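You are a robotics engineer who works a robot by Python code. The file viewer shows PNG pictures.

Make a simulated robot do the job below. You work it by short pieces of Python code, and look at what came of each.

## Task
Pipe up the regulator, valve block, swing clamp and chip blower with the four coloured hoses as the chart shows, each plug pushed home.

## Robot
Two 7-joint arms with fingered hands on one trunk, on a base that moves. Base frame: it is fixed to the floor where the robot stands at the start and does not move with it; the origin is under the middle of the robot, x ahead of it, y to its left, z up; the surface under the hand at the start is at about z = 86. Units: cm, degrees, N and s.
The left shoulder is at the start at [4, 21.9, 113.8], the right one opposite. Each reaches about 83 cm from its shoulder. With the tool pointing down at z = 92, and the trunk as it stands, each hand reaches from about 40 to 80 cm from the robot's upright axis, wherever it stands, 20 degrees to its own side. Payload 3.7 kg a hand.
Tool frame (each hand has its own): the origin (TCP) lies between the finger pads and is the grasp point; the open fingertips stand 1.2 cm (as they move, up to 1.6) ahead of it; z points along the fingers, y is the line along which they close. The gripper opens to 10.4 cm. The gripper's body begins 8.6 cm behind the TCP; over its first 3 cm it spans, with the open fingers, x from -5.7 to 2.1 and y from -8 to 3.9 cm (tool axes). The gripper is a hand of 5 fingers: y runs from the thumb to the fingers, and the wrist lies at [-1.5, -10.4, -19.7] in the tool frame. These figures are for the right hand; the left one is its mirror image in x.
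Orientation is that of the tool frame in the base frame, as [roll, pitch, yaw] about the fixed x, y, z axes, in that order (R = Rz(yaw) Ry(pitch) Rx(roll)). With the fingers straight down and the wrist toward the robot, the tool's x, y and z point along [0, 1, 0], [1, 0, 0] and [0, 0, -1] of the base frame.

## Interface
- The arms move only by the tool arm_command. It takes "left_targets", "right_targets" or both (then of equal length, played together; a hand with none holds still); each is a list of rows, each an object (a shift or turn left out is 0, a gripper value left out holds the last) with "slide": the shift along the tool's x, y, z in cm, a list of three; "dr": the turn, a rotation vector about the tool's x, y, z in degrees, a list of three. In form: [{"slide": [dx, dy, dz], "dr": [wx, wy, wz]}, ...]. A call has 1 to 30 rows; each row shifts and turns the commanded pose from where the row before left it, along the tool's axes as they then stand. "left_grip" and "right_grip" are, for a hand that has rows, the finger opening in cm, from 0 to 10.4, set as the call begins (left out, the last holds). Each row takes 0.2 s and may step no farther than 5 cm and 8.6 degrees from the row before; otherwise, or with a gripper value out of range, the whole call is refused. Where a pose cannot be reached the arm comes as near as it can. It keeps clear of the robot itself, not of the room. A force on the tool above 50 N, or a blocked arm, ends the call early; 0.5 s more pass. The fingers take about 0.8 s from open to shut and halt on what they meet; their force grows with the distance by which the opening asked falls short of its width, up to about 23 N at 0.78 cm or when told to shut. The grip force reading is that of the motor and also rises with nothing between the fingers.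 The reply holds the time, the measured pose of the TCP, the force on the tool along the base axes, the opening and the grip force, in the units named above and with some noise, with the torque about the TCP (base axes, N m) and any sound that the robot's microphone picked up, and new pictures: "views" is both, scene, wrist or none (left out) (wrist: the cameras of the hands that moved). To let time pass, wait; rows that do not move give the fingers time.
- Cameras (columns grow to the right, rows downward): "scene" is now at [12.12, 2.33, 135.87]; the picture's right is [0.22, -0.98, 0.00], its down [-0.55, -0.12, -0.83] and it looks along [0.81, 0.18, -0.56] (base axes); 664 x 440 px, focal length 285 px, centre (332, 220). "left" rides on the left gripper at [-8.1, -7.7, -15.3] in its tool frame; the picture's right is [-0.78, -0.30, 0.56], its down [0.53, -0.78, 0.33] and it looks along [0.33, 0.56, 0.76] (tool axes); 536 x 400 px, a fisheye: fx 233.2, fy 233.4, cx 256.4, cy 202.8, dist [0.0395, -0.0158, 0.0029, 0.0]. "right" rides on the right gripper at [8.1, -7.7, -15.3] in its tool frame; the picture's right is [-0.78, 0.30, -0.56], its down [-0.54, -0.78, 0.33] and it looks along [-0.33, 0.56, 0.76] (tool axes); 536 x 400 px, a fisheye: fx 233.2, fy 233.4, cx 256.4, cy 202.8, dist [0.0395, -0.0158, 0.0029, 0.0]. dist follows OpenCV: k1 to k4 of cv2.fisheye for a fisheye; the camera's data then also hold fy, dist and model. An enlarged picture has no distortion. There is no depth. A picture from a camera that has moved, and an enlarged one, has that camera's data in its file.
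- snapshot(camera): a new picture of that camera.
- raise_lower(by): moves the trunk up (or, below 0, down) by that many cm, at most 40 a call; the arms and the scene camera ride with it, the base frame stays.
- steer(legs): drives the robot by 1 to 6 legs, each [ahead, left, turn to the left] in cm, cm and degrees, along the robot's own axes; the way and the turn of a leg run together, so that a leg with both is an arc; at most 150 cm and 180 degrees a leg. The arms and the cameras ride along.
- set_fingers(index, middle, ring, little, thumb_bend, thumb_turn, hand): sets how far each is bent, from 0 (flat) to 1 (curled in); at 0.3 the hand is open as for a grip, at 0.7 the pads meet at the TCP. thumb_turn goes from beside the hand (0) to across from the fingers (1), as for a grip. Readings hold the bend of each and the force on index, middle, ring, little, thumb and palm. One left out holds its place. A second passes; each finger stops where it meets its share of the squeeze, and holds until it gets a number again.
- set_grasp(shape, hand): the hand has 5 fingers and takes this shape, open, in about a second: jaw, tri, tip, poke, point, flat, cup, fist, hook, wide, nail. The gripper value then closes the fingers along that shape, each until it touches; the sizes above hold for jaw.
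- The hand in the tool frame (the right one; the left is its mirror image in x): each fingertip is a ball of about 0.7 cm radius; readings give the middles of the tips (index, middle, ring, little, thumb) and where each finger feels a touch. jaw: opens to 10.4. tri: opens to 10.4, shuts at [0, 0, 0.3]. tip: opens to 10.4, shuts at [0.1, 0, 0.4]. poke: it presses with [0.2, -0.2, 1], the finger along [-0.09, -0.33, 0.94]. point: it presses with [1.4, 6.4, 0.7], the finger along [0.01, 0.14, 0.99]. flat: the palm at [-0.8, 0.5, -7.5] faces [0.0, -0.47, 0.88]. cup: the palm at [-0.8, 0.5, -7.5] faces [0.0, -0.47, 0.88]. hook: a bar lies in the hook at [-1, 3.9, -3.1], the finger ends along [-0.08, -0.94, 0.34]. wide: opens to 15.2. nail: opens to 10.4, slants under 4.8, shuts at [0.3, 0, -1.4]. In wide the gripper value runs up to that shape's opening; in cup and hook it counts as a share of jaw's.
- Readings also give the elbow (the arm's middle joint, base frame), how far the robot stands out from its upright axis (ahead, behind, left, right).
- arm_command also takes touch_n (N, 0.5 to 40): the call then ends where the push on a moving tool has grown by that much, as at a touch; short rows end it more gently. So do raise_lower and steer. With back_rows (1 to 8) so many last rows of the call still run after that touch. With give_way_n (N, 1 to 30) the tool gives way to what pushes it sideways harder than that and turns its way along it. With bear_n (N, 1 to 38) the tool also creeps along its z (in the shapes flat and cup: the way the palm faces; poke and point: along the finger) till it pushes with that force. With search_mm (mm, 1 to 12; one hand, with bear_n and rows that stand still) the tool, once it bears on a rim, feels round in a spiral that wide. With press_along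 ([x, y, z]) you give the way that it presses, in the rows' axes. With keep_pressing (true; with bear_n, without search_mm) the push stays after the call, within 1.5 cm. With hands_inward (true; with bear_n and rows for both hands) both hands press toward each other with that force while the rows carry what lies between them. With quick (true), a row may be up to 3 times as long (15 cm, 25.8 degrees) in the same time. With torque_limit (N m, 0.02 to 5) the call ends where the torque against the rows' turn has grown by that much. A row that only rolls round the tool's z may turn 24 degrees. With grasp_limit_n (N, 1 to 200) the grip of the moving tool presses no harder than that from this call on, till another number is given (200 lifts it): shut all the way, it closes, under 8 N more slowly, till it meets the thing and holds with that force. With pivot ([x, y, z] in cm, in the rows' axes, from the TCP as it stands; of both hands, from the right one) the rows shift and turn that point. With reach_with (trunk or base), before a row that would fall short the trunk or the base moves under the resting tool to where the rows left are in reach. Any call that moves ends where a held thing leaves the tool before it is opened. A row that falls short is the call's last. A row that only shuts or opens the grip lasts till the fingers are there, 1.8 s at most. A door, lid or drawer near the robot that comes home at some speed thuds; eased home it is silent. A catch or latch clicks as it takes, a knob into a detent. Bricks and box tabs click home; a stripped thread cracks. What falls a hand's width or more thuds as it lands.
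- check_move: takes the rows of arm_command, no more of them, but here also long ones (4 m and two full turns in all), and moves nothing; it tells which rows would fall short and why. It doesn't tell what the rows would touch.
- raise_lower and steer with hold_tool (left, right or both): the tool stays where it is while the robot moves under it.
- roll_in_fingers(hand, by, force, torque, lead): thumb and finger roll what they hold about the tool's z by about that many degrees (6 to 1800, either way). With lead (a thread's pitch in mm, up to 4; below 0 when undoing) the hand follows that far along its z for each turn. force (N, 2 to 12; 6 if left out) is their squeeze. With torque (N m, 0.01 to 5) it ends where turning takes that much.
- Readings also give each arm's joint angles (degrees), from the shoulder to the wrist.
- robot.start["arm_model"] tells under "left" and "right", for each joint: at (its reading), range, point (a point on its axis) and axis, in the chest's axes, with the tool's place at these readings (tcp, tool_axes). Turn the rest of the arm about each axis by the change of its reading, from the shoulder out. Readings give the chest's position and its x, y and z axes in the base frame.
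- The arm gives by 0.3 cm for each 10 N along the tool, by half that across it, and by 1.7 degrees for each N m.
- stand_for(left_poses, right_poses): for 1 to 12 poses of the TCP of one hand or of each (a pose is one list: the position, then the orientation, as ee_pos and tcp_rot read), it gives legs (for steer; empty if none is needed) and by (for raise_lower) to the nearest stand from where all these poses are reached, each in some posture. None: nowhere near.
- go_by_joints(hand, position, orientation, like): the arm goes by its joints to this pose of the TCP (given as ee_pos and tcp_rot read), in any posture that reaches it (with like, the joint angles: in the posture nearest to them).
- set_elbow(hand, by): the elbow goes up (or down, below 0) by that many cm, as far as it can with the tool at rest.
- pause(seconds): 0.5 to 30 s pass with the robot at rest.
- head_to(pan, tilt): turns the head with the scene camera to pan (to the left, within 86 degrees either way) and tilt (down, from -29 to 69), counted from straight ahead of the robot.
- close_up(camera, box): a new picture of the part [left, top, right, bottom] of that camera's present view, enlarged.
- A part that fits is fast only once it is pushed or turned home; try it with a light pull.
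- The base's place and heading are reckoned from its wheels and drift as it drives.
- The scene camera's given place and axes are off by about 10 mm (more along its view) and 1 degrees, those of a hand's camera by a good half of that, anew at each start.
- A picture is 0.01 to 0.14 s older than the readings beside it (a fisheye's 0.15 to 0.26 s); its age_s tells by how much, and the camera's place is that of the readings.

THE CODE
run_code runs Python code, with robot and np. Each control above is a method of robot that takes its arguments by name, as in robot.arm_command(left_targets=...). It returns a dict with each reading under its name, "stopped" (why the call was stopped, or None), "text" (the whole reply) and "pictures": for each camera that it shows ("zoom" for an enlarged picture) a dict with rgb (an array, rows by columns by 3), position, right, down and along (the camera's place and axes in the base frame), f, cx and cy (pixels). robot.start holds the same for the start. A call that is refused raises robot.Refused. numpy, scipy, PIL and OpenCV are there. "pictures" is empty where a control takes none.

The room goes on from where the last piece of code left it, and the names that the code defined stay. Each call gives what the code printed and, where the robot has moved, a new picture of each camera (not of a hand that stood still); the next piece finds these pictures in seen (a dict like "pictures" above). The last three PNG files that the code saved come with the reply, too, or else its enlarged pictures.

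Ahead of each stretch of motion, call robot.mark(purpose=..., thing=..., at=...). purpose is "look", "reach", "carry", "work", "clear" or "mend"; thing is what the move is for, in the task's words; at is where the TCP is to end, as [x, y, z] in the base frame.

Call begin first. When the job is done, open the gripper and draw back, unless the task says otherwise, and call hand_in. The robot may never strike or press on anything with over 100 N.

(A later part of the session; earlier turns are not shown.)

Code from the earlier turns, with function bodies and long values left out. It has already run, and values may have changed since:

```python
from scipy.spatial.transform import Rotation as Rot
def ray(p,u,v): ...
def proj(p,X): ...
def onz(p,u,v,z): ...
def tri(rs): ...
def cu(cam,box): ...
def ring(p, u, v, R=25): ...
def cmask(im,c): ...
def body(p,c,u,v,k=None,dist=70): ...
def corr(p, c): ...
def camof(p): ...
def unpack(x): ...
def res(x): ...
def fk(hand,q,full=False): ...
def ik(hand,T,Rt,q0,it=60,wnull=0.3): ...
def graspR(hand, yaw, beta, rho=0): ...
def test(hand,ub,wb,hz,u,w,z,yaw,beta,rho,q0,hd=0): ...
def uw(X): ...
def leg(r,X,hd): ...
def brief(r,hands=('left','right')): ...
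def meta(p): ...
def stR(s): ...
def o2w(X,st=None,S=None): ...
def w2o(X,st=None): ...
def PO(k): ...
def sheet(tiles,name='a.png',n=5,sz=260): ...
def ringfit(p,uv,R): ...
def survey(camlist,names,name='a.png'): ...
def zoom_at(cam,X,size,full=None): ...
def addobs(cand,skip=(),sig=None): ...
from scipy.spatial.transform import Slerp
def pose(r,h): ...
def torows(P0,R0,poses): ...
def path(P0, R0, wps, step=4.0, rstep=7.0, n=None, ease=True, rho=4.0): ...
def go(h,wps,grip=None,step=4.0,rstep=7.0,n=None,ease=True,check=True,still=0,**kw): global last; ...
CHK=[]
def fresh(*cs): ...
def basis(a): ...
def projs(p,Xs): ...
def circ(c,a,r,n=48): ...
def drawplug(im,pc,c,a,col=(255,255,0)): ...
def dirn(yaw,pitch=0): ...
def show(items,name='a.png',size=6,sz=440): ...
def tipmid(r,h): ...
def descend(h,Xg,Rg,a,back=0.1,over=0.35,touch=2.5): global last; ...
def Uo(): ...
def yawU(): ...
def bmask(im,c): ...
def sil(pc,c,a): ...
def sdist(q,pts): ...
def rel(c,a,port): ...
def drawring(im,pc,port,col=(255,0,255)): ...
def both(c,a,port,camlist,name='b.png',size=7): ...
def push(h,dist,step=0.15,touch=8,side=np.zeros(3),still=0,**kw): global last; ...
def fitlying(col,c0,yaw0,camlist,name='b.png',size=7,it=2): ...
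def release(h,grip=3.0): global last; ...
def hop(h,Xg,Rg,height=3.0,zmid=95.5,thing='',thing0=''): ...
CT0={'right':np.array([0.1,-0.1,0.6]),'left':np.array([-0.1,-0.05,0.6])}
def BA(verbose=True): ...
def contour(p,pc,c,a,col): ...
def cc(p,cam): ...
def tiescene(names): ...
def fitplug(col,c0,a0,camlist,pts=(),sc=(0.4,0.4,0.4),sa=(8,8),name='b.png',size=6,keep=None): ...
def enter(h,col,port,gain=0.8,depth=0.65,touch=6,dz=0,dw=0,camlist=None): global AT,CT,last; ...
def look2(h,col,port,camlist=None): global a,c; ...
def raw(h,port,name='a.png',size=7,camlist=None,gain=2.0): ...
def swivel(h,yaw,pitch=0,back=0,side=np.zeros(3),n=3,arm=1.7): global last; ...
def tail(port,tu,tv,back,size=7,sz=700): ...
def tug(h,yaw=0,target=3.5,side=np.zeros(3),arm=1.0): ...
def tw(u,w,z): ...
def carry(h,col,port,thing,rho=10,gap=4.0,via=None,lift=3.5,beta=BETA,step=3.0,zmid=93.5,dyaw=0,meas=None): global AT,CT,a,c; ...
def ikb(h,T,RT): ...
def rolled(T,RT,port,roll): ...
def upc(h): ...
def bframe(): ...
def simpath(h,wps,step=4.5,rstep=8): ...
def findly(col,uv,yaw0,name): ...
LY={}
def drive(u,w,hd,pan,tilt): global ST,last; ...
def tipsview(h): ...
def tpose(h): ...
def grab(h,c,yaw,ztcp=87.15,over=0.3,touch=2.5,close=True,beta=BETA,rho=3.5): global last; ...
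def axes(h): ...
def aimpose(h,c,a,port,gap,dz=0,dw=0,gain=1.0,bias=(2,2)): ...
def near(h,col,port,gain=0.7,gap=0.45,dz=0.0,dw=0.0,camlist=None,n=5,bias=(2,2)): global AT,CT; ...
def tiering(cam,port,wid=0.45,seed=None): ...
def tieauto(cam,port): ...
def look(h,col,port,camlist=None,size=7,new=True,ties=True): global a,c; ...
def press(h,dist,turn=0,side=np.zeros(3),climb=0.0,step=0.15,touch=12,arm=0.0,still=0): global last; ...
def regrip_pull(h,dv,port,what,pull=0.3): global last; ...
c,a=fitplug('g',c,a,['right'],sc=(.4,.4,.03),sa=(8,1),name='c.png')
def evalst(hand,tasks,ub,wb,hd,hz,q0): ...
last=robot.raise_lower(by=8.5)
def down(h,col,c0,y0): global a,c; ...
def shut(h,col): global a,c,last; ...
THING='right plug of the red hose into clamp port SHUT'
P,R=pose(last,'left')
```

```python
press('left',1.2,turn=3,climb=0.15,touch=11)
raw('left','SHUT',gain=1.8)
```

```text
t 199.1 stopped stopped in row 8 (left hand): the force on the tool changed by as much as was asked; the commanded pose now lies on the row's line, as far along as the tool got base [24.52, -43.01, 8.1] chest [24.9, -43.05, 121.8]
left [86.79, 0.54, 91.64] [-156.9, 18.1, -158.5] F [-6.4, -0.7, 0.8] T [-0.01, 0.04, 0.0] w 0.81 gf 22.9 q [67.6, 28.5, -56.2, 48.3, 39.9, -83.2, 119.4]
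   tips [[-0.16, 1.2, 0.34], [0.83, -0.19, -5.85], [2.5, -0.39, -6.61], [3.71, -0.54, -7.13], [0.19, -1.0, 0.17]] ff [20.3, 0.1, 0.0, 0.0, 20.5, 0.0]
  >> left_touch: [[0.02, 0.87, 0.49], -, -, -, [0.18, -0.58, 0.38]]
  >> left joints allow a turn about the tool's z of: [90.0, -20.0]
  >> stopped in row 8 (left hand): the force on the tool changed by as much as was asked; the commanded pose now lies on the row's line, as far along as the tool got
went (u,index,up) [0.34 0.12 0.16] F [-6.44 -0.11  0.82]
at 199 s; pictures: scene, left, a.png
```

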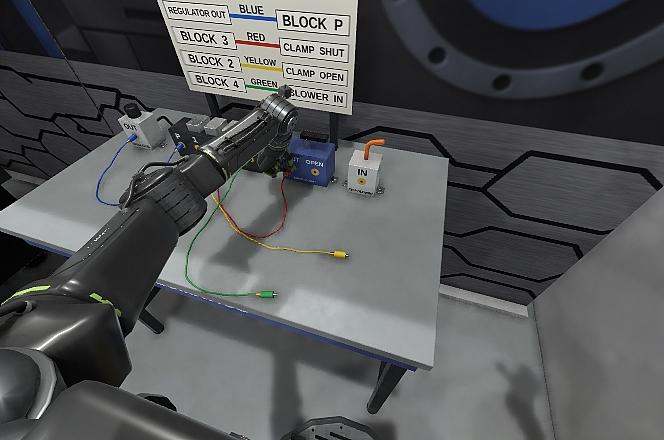

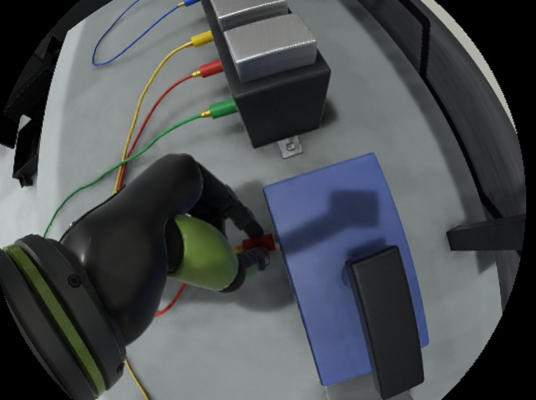

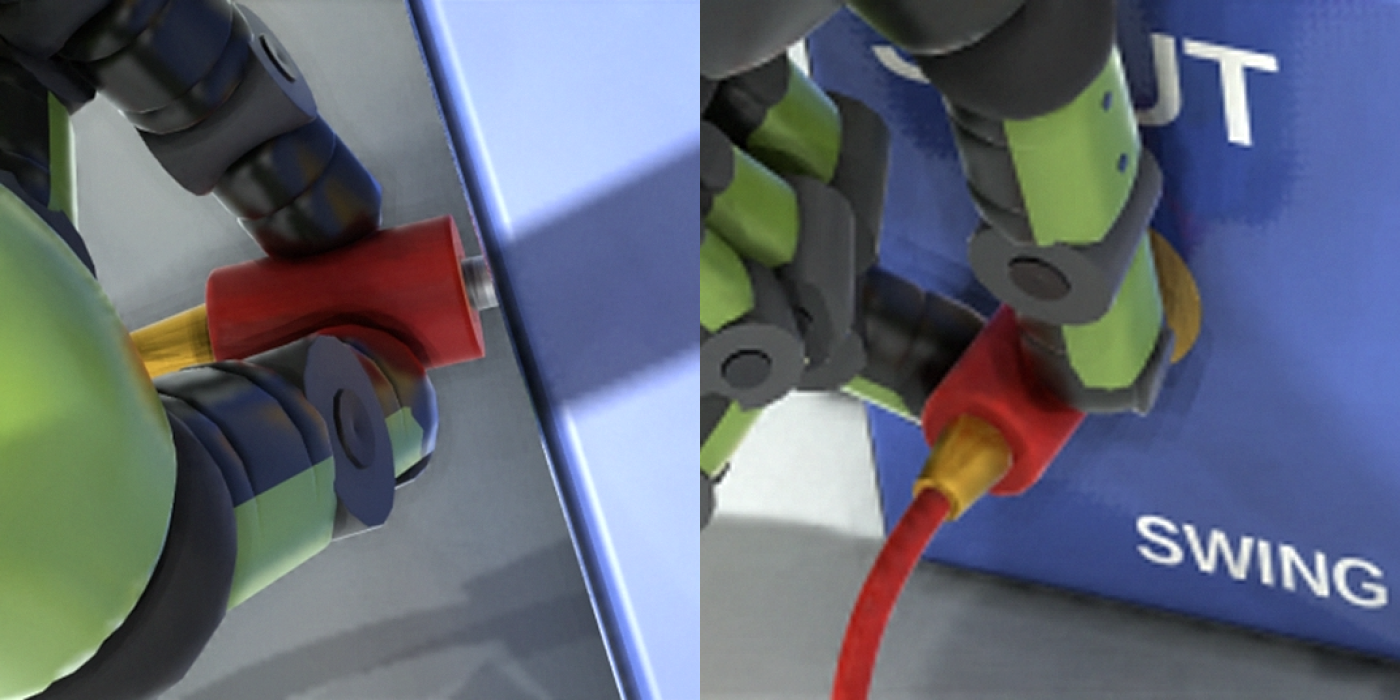

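```python
look('left','r','SHUT',new=False,ties=False)
```

```text
scene shifts [0.03 0.04 0.04] [0.02 0.04 0.03]
plug [87.22  0.43 90.68] yaw,pitch [ 4.39 -0.29] sd [0.03 0.03 0.05 0.42 0.83] shifts [ 0.04  0.02 -0.04  0.03]
pin tip - port (along,left,up) [ 0.65  0.07 -0.18] yaw err -3.6 pitch -0.3
in tool [0.26 0.15 1.03] [-0.91 -0.15  0.39] was [-0.11  0.    0.89] [-0.92 -0.    0.39]
at 199 s; pictures: a.png, b.png
```

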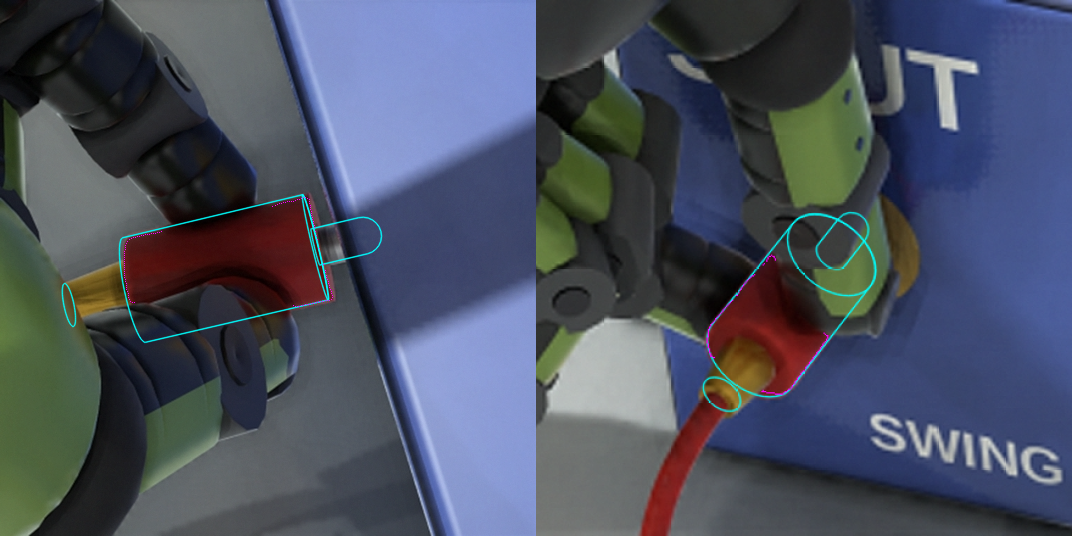

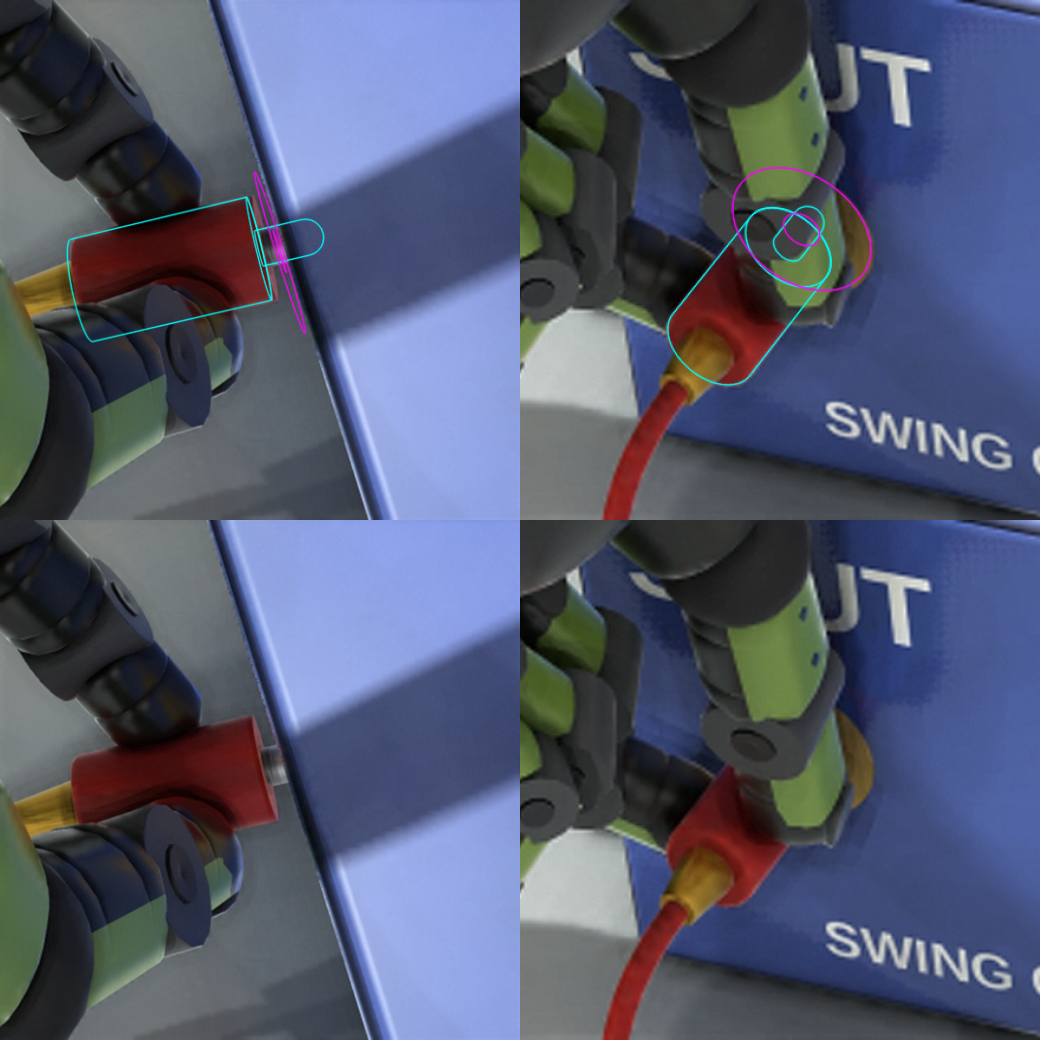

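```python
wv=np.cross([0,0,1],Uo())
swivel('left',4,back=0.0,side=-0.06*wv+np.array([0,0,0.03]),n=2)
raw('left','SHUT',gain=1.8)
```

```text
t 199.8 stopped None base [24.52, -43.0, 8.2] chest [24.91, -43.06, 121.8]
left [86.8, 0.24, 91.66] [-156.9, 17.9, -154.9] F [-8.4, -0.6, -0.6] T [-0.01, 0.04, 0.0] w 0.82 gf 22.9 q [67.8, 27.4, -56.1, 47.8, 38.9, -84.9, 123.3]
   tips [[-0.16, 1.2, 0.34], [0.83, -0.19, -5.85], [2.5, -0.39, -6.61], [3.71, -0.54, -7.13], [-0.02, -0.93, 0.17]] ff [21.1, 0.0, 0.0, 0.1, 19.3, 0.0]
  >> left_touch: [[0.04, 0.78, 0.48], -, -, -, [0.06, -0.68, 0.39]]
  >> left joints allow a turn about the tool's z of: [100.0, -20.0]
F [-8.4   0.58 -0.6 ]
at 200 s; pictures: scene, left, a.png
```

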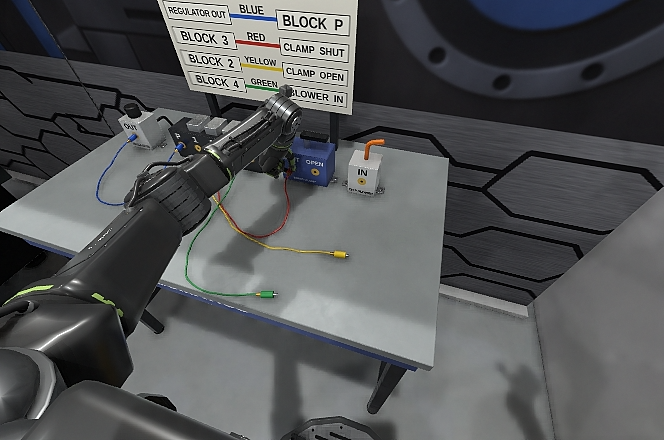

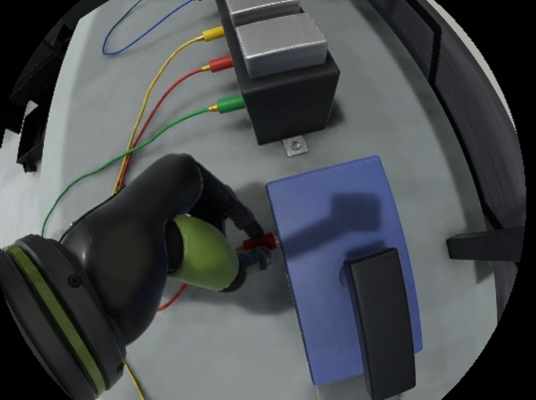

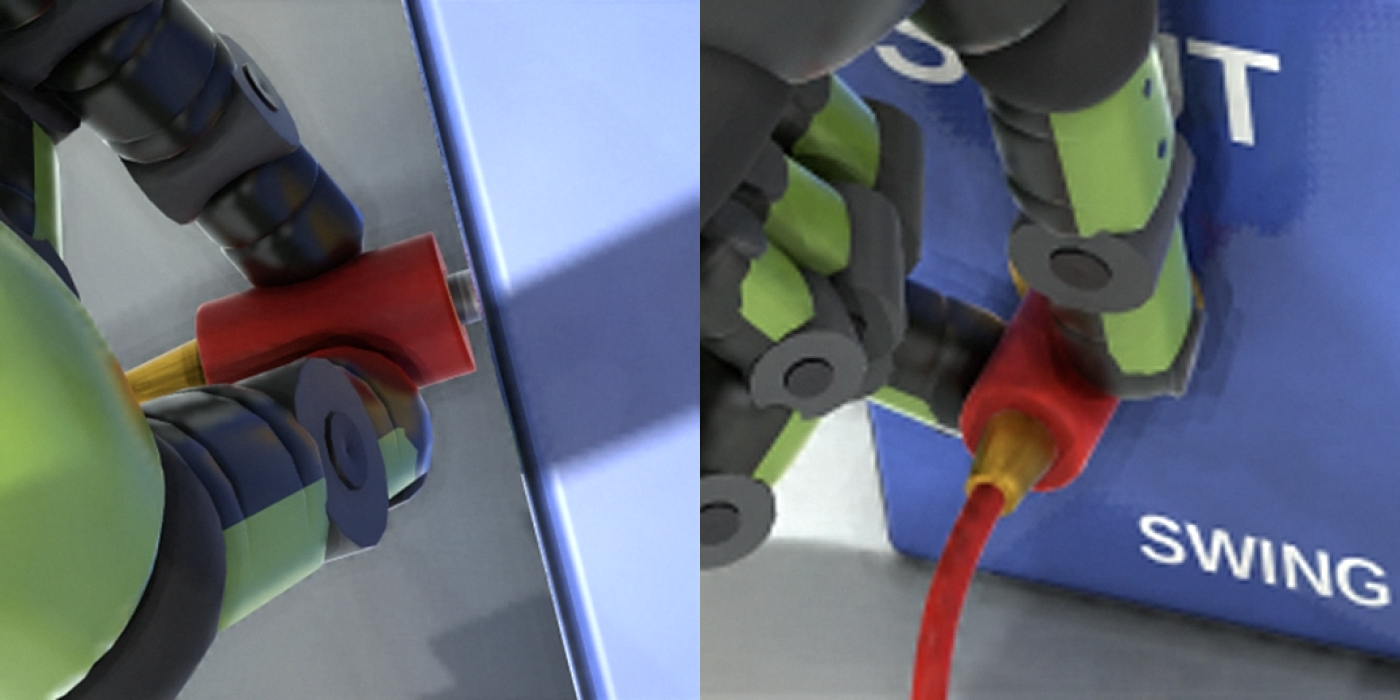

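```python
press('left',0.8,turn=1.0,climb=0.03,step=0.12,touch=11)
raw('left','SHUT',gain=1.8)
```

```text
t 201.6 stopped None base [24.51, -43.01, 8.2] chest [24.63, -43.18, 121.88]
left [87.18, 0.51, 91.7] [-157.2, 17.4, -153.8] F [-14.7, -1.2, 0.1] T [0.0, 0.07, -0.07] w 0.81 gf 23.1 q [69.3, 25.1, -56.2, 42.7, 38.5, -84.2, 122.2]
   tips [[-0.16, 1.2, 0.34], [0.83, -0.19, -5.85], [2.5, -0.39, -6.61], [3.71, -0.54, -7.13], [0.08, -1.02, 0.22]] ff [20.5, 0.0, 0.0, 0.0, 19.8, 0.1]
  >> left_touch: [[-0.06, 0.79, 0.55], -, -, -, [0.11, -0.6, 0.42]]
  >> left joints allow a turn about the tool's z of: [100.0, -10.0]
  >> heard: snap
went (u,index,up) [0.41 0.18 0.12] F [-14.72   0.76   0.42]
at 202 s; pictures: scene, left, a.png
```

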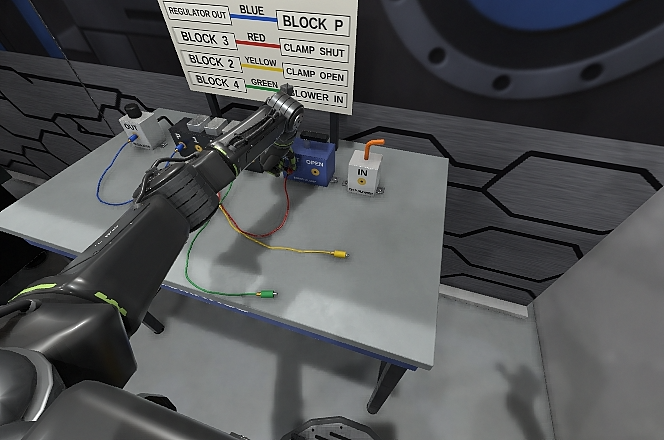

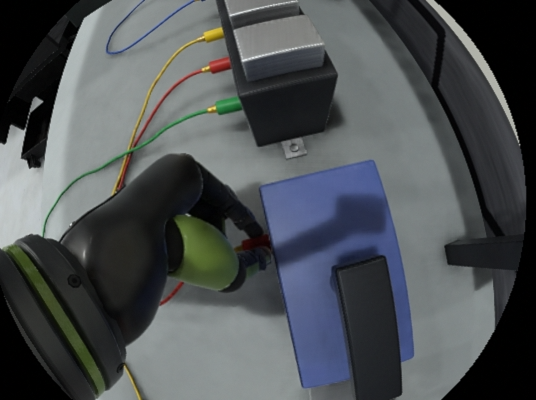

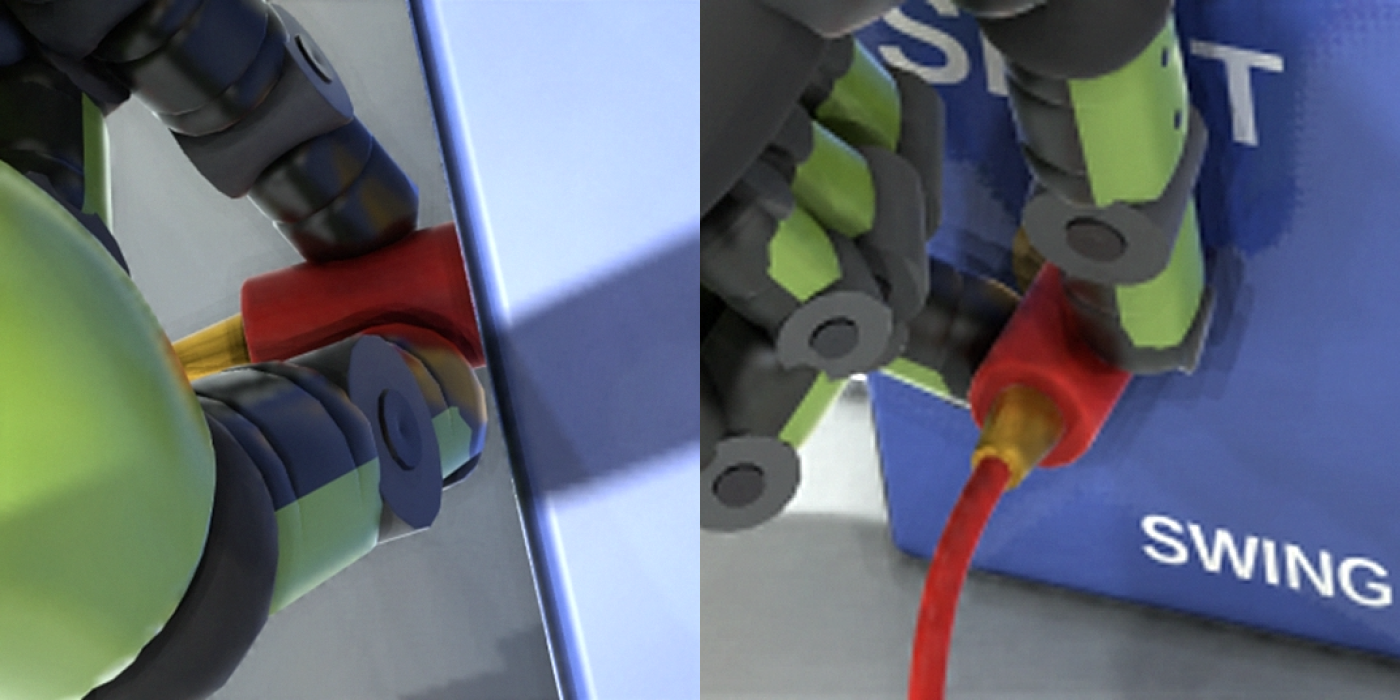

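```python
P,R=pose(last,'left')
robot.mark(purpose='work',thing='light pull on the red plug in clamp port SHUT',at=[float(v) for v in P-Uo()*0.7])
press('left',-1.22,turn=-5.5,climb=-0.22,step=0.23,touch=None,still=2)
raw('left','SHUT',gain=1.8)
TIE=['OPEN','IN']; tiescene(TIE); LY['yR']=findly('y',(340,255),-86,'b.png'); print(LY['yR'], w2o(LY['yR'][0]), LY['yR'][1]+yawU())
```

```text
t 203.3 stopped None base [24.53, -43.0, 8.1] chest [25.21, -42.94, 121.88]
left [86.82, 0.17, 91.57] [-156.5, 20.3, -158.7] F [2.1, 3.2, 0.0] T [0.05, -0.03, -0.08] w 0.75 gf 23.1 q [65.5, 30.5, -55.5, 53.8, 38.8, -83.0, 122.1]
   tips [[-0.16, 1.2, 0.34], [0.83, -0.19, -5.85], [2.5, -0.39, -6.61], [3.71, -0.54, -7.13], [-0.47, -1.04, 0.27]] ff [20.1, 0.1, 0.0, 0.1, 17.6, 0.0]
  >> left_mean force: [3.1, 2.12, -0.39]
  >> left_touch: [[-0.11, 0.81, 0.53], -, -, -, [-0.32, -0.59, 0.33]]
  >> right_mean force: [0.07, -0.19, -0.28]
  >> left joints allow a turn about the tool's z of: [90.0, -20.0]
went (u,index,up) [-0.4  -0.22 -0.23] F [3.37 1.69 0.26]
scene shifts [0.03 0.03 0.03] [0.02 0.03 0.03]
plug [ 69.75 -23.47  86.78] yaw,pitch [-73.14   0.03] sd [0.05 0.04 0.02 0.46 0.29] shifts [ 0.   -0.01]
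plug [ 69.75 -23.46  86.78] yaw,pitch [-73.15   0.04] sd [0.05 0.04 0.02 0.45 0.28] shifts [ 0.   -0.01]
plug [ 69.75 -23.46  86.78] yaw,pitch [-73.08   0.04] sd [0.05 0.04 0.02 0.46 0.28] shifts [ 0.   -0.01]
y table frame 66.5 -33.7 yaw -81.1
(array([ 70.48, -24.2 ,  86.78]), np.float64(-81.11152808796496)) [ 69.75 -23.46  86.78] -73.08100558500361
at 203 s; pictures: scene, left, a.png, b.png
```

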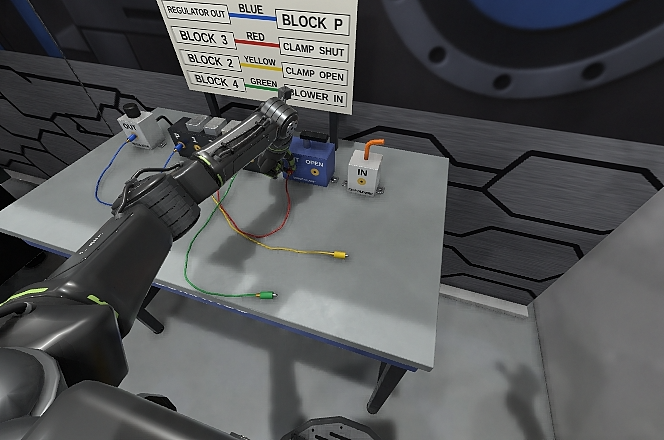

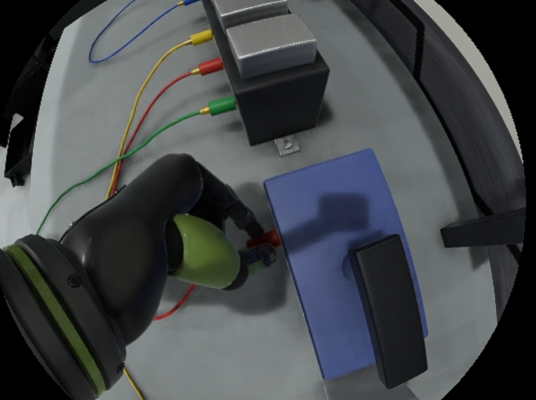

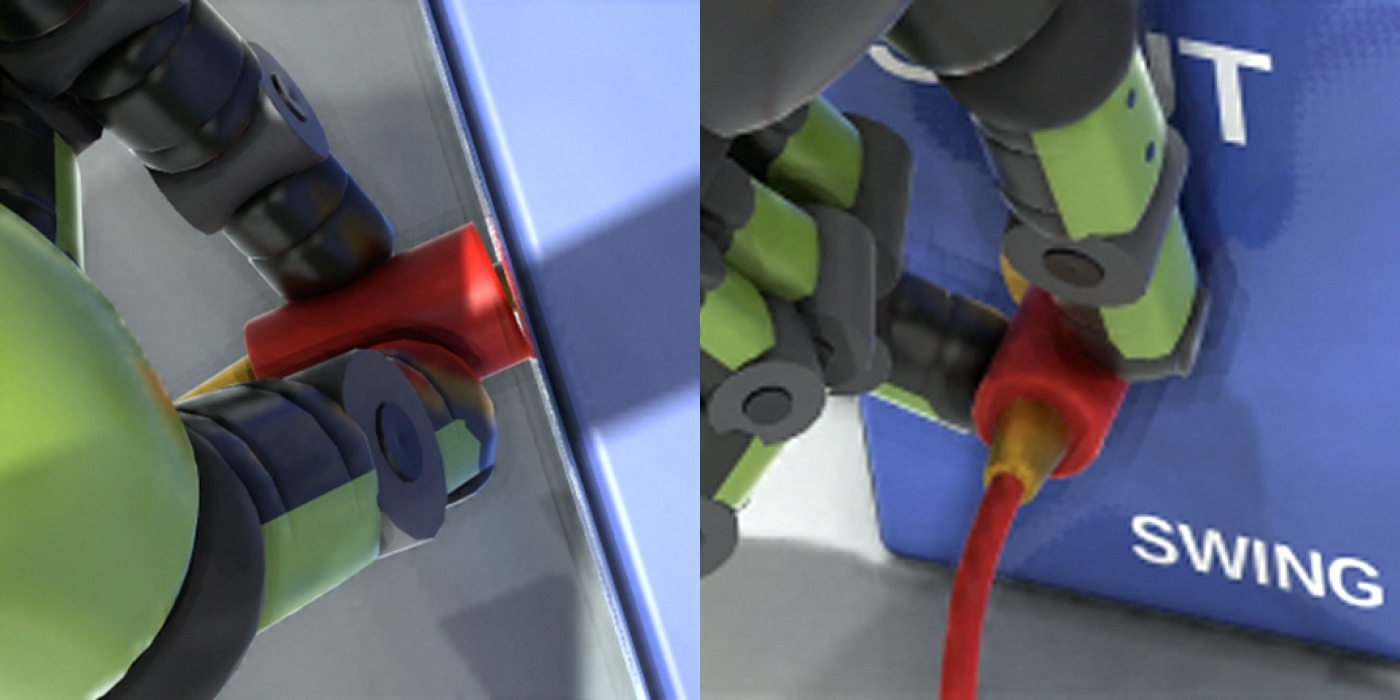

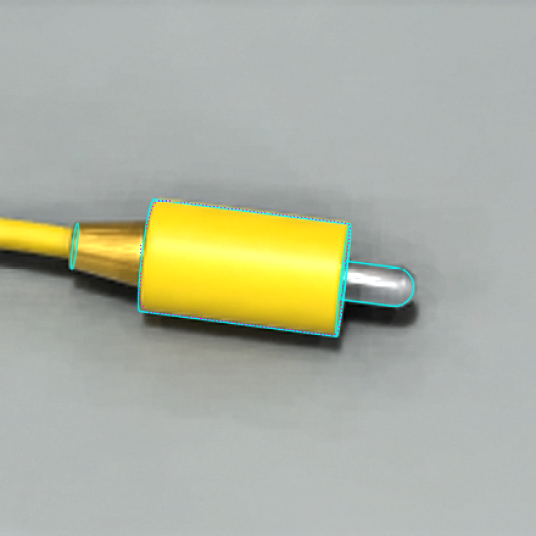

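```python
h='left'
c0=w2o(LY['yR'][0]); y0=LY['yR'][1]+yawU()
Rg=graspR(h,y0,22,0); Xg=c0-Rg@CT0[h]; Xg[2]=87.25
def hopw(h,Xg,Rg,height=3.0,zmid=95.5,frac=0.55):
    P,R=pose(last,h); u=Uo(); pre=Xg+[0,0,0.4+height]
    mid=Slerp([0,1],Rot.from_matrix(np.array([R,Rg])))
    return [(P-u*2+[0,0,3],R),((P+pre)/2*[1,1,0]+[0,0,zmid],mid(frac).as_matrix()),(pre,Rg)]
wps=hopw(h,Xg,Rg)
go(h,wps,step=3.5,rstep=7,check='only')
if 'every row' in CHK[-1]:
    P,R=pose(last,h)
    robot.mark(purpose='clear',thing='right plug of the red hose',at=[float(v) for v in P-Uo()*2+[0,0,3]])
    release(h,2.6)
    wps=hopw(h,Xg,Rg)
    robot.mark(purpose='reach',thing='right plug of the yellow hose',at=[float(v) for v in Xg+[0,0,.4]])
    go(h,wps,step=3.5,rstep=7,check=False)
    fresh('scene',h)
    c1,y1=fitlying('y',c0,y0,[h]); print(c1,y1,c0,y0)
```

```text
16 every row is in reach
left fingertips at the last pose, as now bent (base frame): [[70.8, -23.1, 90.5], [68.5, -20.5, 96.0], [67.8, -18.8, 96.1], [67.3, -17.5, 96.1], [68.7, -24.0, 90.8]]
rows 16 miss [-0.16 -0.17 -0.09] [ 0.1   0.03 -0.22]
t 208.3 stopped None base [24.52, -43.0, 8.2] chest [25.0, -43.03, 121.89]
left [69.54, -23.29, 90.56] [180.0, 21.9, 106.7] F [-0.6, 0.0, -0.3] T [0.0, -0.04, -0.02] w 2.84 gf 0.1 q [48.7, 51.5, -68.0, 119.4, 30.9, -62.8, 85.9]
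   tips [[0.02, 2.01, 0.39], [0.84, -0.39, -4.78], [2.48, -0.68, -5.58], [3.72, -0.89, -6.25], [-0.08, -2.08, 0.25]] ff [0.0, 0.0, 0.0, 0.0, 0.1, 0.0]
  >> left joints allow a turn about the tool's z of: [40.0, -110.0]
plug [ 69.71 -23.59  86.78] yaw,pitch [-73.66  -0.07] sd [0.04 0.04 0.02 0.37 0.28] shifts [-0.  0.]
plug [ 69.7  -23.6   86.78] yaw,pitch [-73.74  -0.05] sd [0.04 0.04 0.02 0.37 0.28] shifts [-0.  0.]
[ 69.7  -23.6   86.78] -73.74250305502967 [ 69.75 -23.46  86.78] -73.08100558500361
at 208 s; pictures: scene, left, b.png
```

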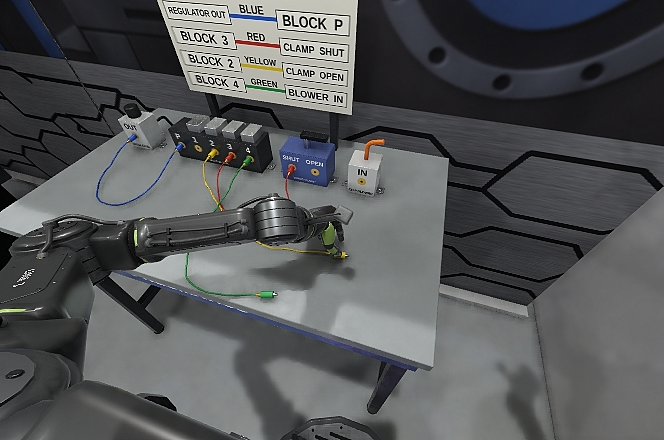

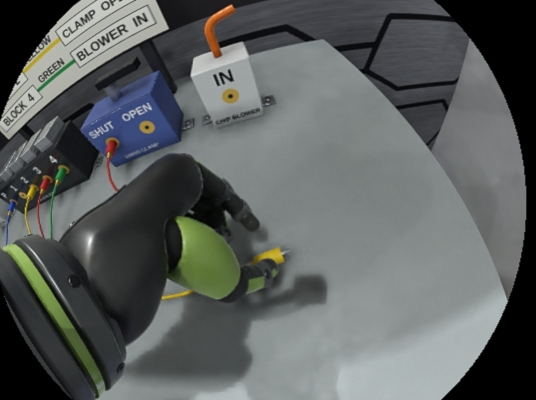

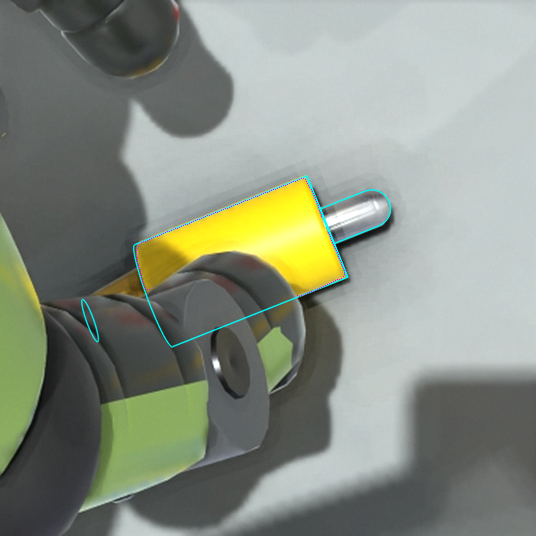

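```python
ct=down(h,'y',c1,y1)
```

```text
t 211.8 stopped stopped in row 12 (left hand): the force on the tool changed by as much as was asked; the commanded pose now lies on the row's line, as far along as the tool got base [24.52, -43.0, 8.2] chest [24.98, -43.09, 121.96]
left [69.45, -23.32, 87.23] [-179.9, 21.9, 106.7] F [0.7, 0.3, 1.5] T [0.0, 0.03, -0.01] w 2.67 gf 0.2 q [45.4, 50.6, -70.2, 116.5, 25.9, -58.9, 87.6]
   tips [[0.02, 2.01, 0.39], [0.96, -0.45, -4.71], [2.52, -0.76, -5.53], [3.72, -0.89, -6.25], [-0.08, -2.08, 0.25]] ff [0.1, 0.0, 0.1, 0.0, 1.5, 0.1]
  >> left_touch: [-, -, -, -, [0.57, -2.19, 1.17]]
  >> left joints allow a turn about the tool's z of: [40.0, -110.0]
  >> stopped in row 12 (left hand): the force on the tool changed by as much as was asked; the commanded pose now lies on the row's line, as far along as the tool got
aim [ 69.27 -23.41  87.25]
plug [ 69.64 -23.68  86.9 ] yaw,pitch [-73.09   0.16] sd [0.04 0.04 0.03 0.51 0.7 ] shifts [-0.01 -0.02]
in tool [-0.09  0.04  0.5 ] [-0.93  0.    0.37]
at 212 s; pictures: scene, left, b.png
```

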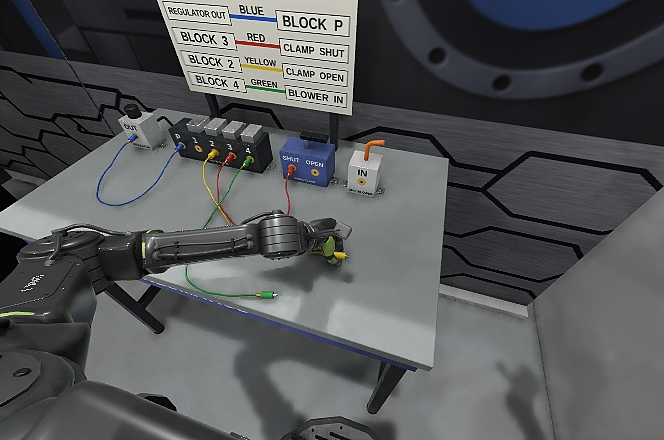

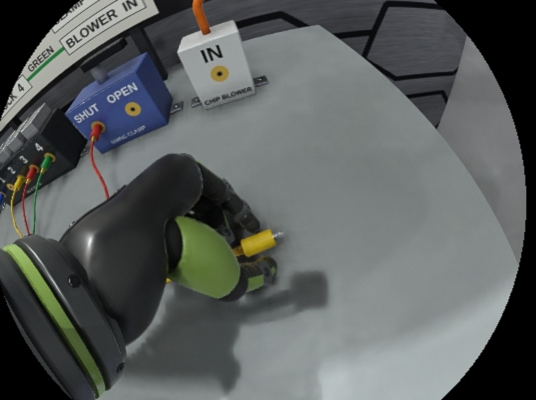

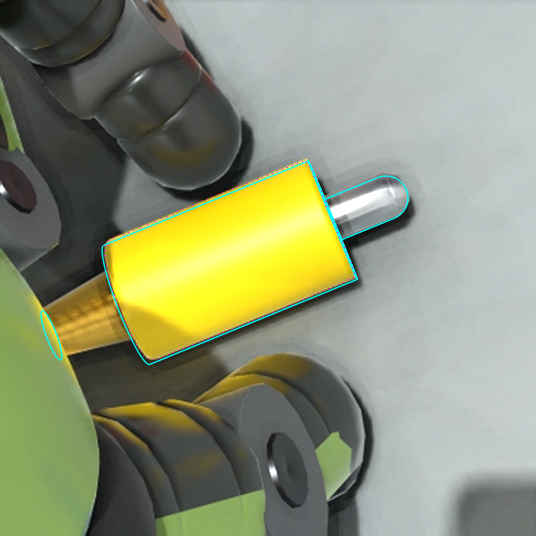

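```python
ct,at=shut(h,'y')
```

```text
t 213.4 stopped None base [24.52, -43.0, 8.2] chest [24.96, -43.09, 121.95]
left [69.3, -23.2, 87.22] [-179.9, 21.9, 106.7] F [0.0, -0.1, -1.1] T [-0.03, -0.01, -0.02] w 1.27 gf 9.7 q [45.3, 50.7, -70.1, 116.5, 26.0, -58.8, 87.5]
   tips [[-0.1, 1.36, 0.37], [0.93, -0.4, -5.37], [2.59, -0.66, -6.08], [3.69, -0.87, -6.72], [-0.06, -1.08, 0.23]] ff [9.2, 0.0, 0.0, 0.1, 8.8, 0.0]
  >> left_mean force: [-0.26, -0.23, 2.01]
  >> left_touch: [[-0.15, 0.86, 0.39], -, -, -, [0.03, -0.65, 0.39]]
  >> right_mean force: [-0.01, -0.08, 0.09]
  >> left joints allow a turn about the tool's z of: [40.0, -110.0]
plug [ 69.64 -23.63  86.89] yaw,pitch [-79.38  -1.41] sd [0.04 0.04 0.03 0.54 0.71] shifts [-0.01  0.01]
in tool [-0.24 -0.09  0.52] [-0.91 -0.11  0.39]
at 213 s; pictures: scene, left, c.png
```

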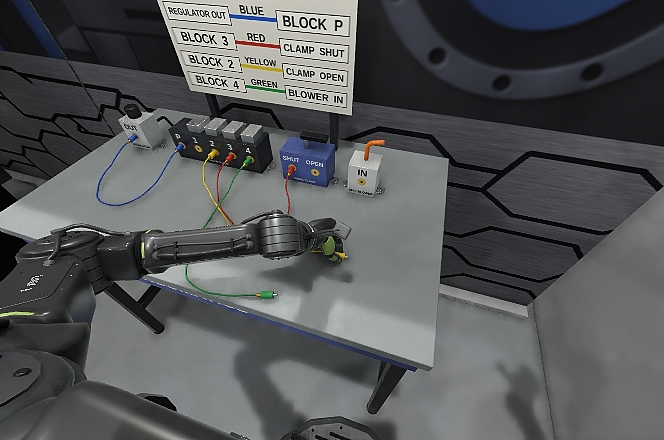

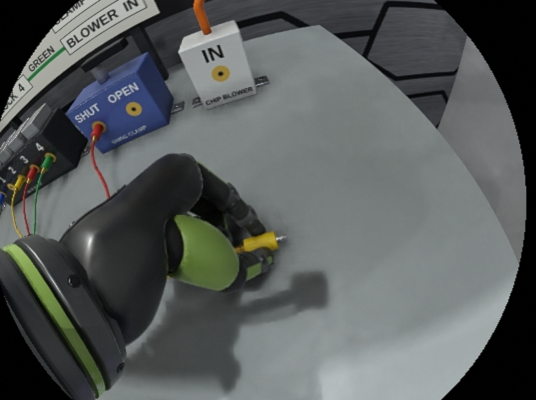

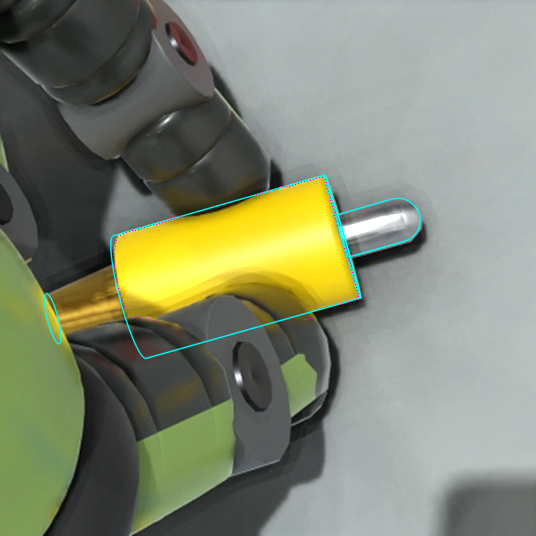

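```python
print(last['text'])
last=robot.arm_command(left_targets=[{'slide':[0,0,0]}],left_grip=0.0); brief(last,(h,))
```

```text
t: 213.4
left_ee_pos: [69.3, -23.2, 87.22]
left_tcp_rot: [-179.9, 21.9, 106.7]
left_force: [0.0, -0.1, -1.1]
left_mean force: [-0.26, -0.23, 2.01]
left_wrist_torque: [-0.03, -0.01, -0.02]
left_gripper_width: 1.27
left_grasp_force: 9.7
left_shape: tip
left_bend: [0.66, 0.97, 0.99, 1.0, 0.66, 1.0]
left_finger forces: [9.2, 0.0, 0.0, 0.1, 8.8, 0.0]
left_fingertips: [[-0.1, 1.36, 0.37], [0.93, -0.4, -5.37], [2.59, -0.66, -6.08], [3.69, -0.87, -6.72], [-0.06, -1.08, 0.23]]
left_touch: [[-0.15, 0.86, 0.39], -, -, -, [0.03, -0.65, 0.39]]
left_joint angles: [45.3, 50.7, -70.1, 116.5, 26.0, -58.8, 87.5]
left_elbow: [37.91, 4.55, 107.62]
right_ee_pos: [74.34, -80.46, 118.41]
right_tcp_rot: [-179.3, -21.8, 47.7]
right_force: [-0.2, 0.5, -0.1]
right_mean force: [-0.01, -0.08, 0.09]
right_wrist_torque: [0.04, -0.03, 0.02]
right_gripper_width: 3.16
right_grasp_force: 0.1
right_shape: tip
right_bend: [0.58, 0.93, 0.95, 0.96, 0.58, 1.0]
right_finger forces: [0.1, 0.1, 0.0, 0.0, 0.0, 0.1]
right_fingertips: [[-0.06, 2.36, 0.39], [-0.91, -0.39, -4.74], [-2.49, -0.69, -5.64], [-3.53, -0.8, -6.19], [0.05, -2.28, 0.26]]
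right_joint angles: [100.9, 87.7, -71.8, 115.6, -109.0, 88.9, -98.5]
right_elbow: [39.31, -94.77, 123.4]
left joints allow a turn about the tool's z of: [40.0, -110.0]
trunk travel left (down, up): [-45.8, 1.4]
robot x, y, heading: [24.52, -43.0, 8.2]
stands out: [51.0, 30.0, 52.3, 60.0]
chest position: [24.96, -43.09, 121.95]
chest axes: [[0.9899, 0.1421, -0.0014], [-0.1421, 0.9899, 0.0009], [0.0015, -0.0007, 1.0]]
head pan, tilt: [17.9, 48.1]
t 213.8 stopped None base [24.52, -43.0, 8.2] chest [24.96, -43.09, 121.96]
left [69.3, -23.21, 87.23] [-179.9, 22.0, 106.7] F [0.0, 0.3, -0.8] T [-0.01, -0.03, -0.01] w 1.23 gf 10.1 q [45.3, 50.7, -70.1, 116.5, 26.0, -58.7, 87.5]
   tips [[-0.04, 1.34, 0.36], [0.9, -0.35, -5.74], [2.52, -0.52, -6.44], [3.58, -0.63, -6.87], [0.05, -1.25, 0.27]] ff [8.5, 0.0, 0.0, 0.1, 8.5, 0.1]
  >> left_mean force: [0.01, 0.21, 0.33]
  >> left_touch: [[-0.1, 0.78, 0.4], -, -, -, [-0.01, -0.65, 0.39]]
  >> right_mean force: [-0.24, 0.36, 0.14]
  >> left joints allow a turn about the tool's z of: [40.0, -110.0]
at 214 s; pictures: scene
```

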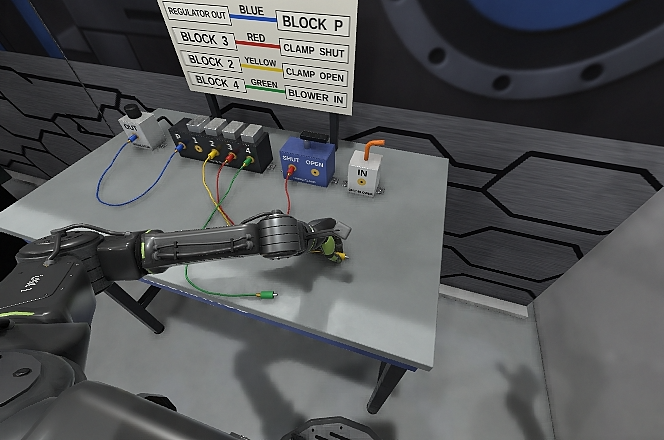

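```python
last=robot.arm_command(left_targets=[{'slide':[0,0,0]}],left_grip=0.4); brief(last,(h,))
```

```text
t 214.4 stopped None base [24.52, -43.0, 8.2] chest [24.96, -43.09, 121.96]
left [69.31, -23.21, 87.23] [-179.9, 22.0, 106.7] F [-0.5, 0.2, -0.6] T [0.0, 0.0, 0.01] w 1.23 gf 10.8 q [45.3, 50.7, -70.1, 116.4, 26.0, -58.7, 87.5]
   tips [[-0.04, 1.34, 0.36], [0.87, -0.27, -5.95], [2.52, -0.53, -6.61], [3.64, -0.46, -6.99], [-0.11, -1.22, 0.32]] ff [8.5, 0.1, 0.1, 0.0, 8.5, 0.0]
  >> left_mean force: [0.2, 0.29, 0.35]
  >> left_touch: [[-0.07, 0.78, 0.39], -, -, -, [0.04, -0.63, 0.38]]
  >> right_mean force: [0.1, 0.11, 0.04]
  >> left joints allow a turn about the tool's z of: [40.0, -110.0]
at 214 s; pictures: scene
```

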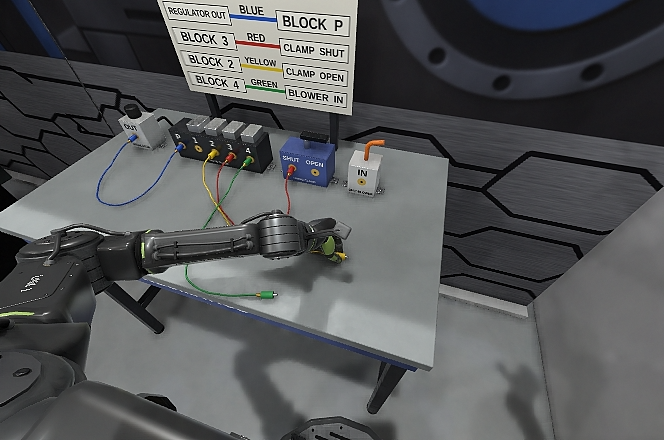

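```python
P,R=pose(last,h)
robot.mark(purpose='mend',thing='firmer pinch on the right plug of the yellow hose',at=[float(v) for v in P])
release(h,2.2); brief(last,(h,))
fresh(h); P,R=tpose(h)
c,a=fitplug('y',c,a,[h],sc=(.4,.4,.03),sa=(8,1),name='b.png'); print('in tool',R.T@(c-P),R.T@a)
```

```text
t 215.8 stopped None base [24.52, -43.0, 8.2] chest [24.97, -43.09, 121.96]
left [69.31, -23.22, 87.23] [-179.9, 22.0, 106.7] F [0.2, -0.2, 0.9] T [-0.02, 0.01, -0.01] w 2.26 gf 0.1 q [45.3, 50.7, -70.1, 116.4, 26.0, -58.7, 87.5]
   tips [[0.02, 1.68, 0.41], [0.88, -0.31, -5.22], [2.41, -0.66, -6.02], [3.68, -0.78, -6.54], [-0.09, -1.81, 0.31]] ff [0.1, 0.0, 0.0, 0.0, 0.1, 0.0]
  >> left_mean force: [0.24, 0.11, 0.02]
  >> right_mean force: [-0.16, -0.08, 0.25]
  >> left joints allow a turn about the tool's z of: [40.0, -110.0]
plug [ 69.62 -23.57  86.91] yaw,pitch [-74.41  -1.2 ] sd [0.04 0.04 0.03 0.56 0.88] shifts [-0.01 -0.02]
in tool [-0.15 -0.1   0.47] [-0.92 -0.02  0.39]
at 216 s; pictures: scene, left, b.png
```

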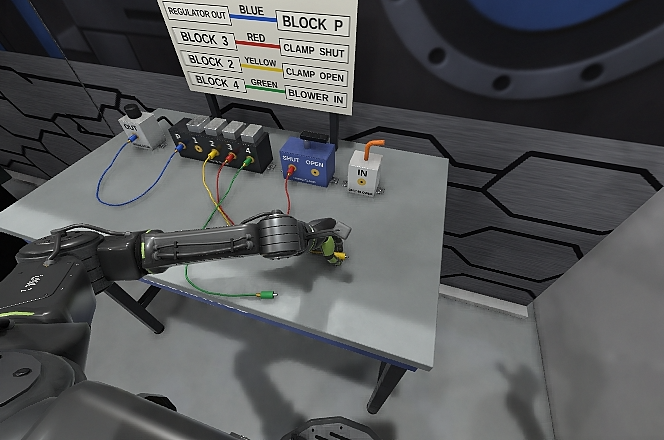

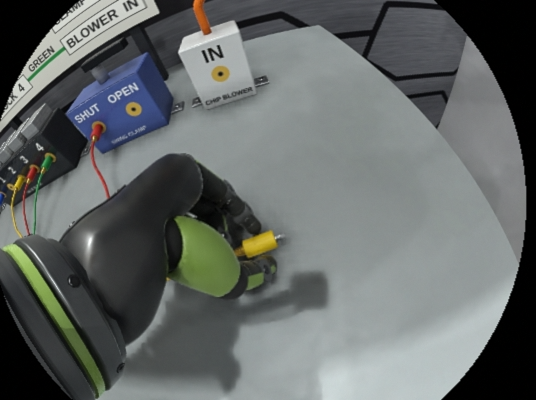

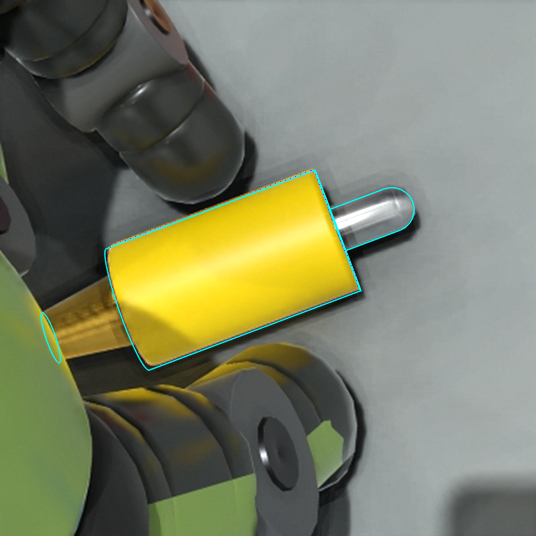

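```python
ct,at=shut(h,'y')
```

```text
t 217.4 stopped None base [24.52, -43.0, 8.2] chest [24.95, -43.09, 121.96]
left [69.41, -23.19, 87.33] [-179.9, 22.0, 106.7] F [0.3, -0.6, 1.6] T [0.03, 0.01, 0.03] w 0.83 gf 22.7 q [45.4, 50.8, -70.1, 116.5, 26.0, -58.8, 87.5]
   tips [[-0.11, 1.14, 0.36], [0.81, -0.36, -5.46], [2.52, -0.62, -6.34], [3.67, -0.74, -6.83], [0.0, -1.08, 0.26]] ff [19.9, 0.0, 0.0, 0.1, 20.6, 0.1]
  >> left_mean force: [-0.06, 0.1, 1.24]
  >> left_touch: [[0.03, 0.8, 0.51], -, -, -, [0.03, -0.67, 0.46]]
  >> right_mean force: [-0.01, 0.12, -0.03]
  >> left joints allow a turn about the tool's z of: [40.0, -110.0]
plug [ 69.55 -23.65  86.91] yaw,pitch [-75.85  -1.56] sd [0.04 0.04 0.03 0.5  0.64] shifts [-0.   -0.01]
in tool [-0.13 -0.17  0.51] [-0.92 -0.04  0.4 ]
at 217 s; pictures: scene, left, c.png
```

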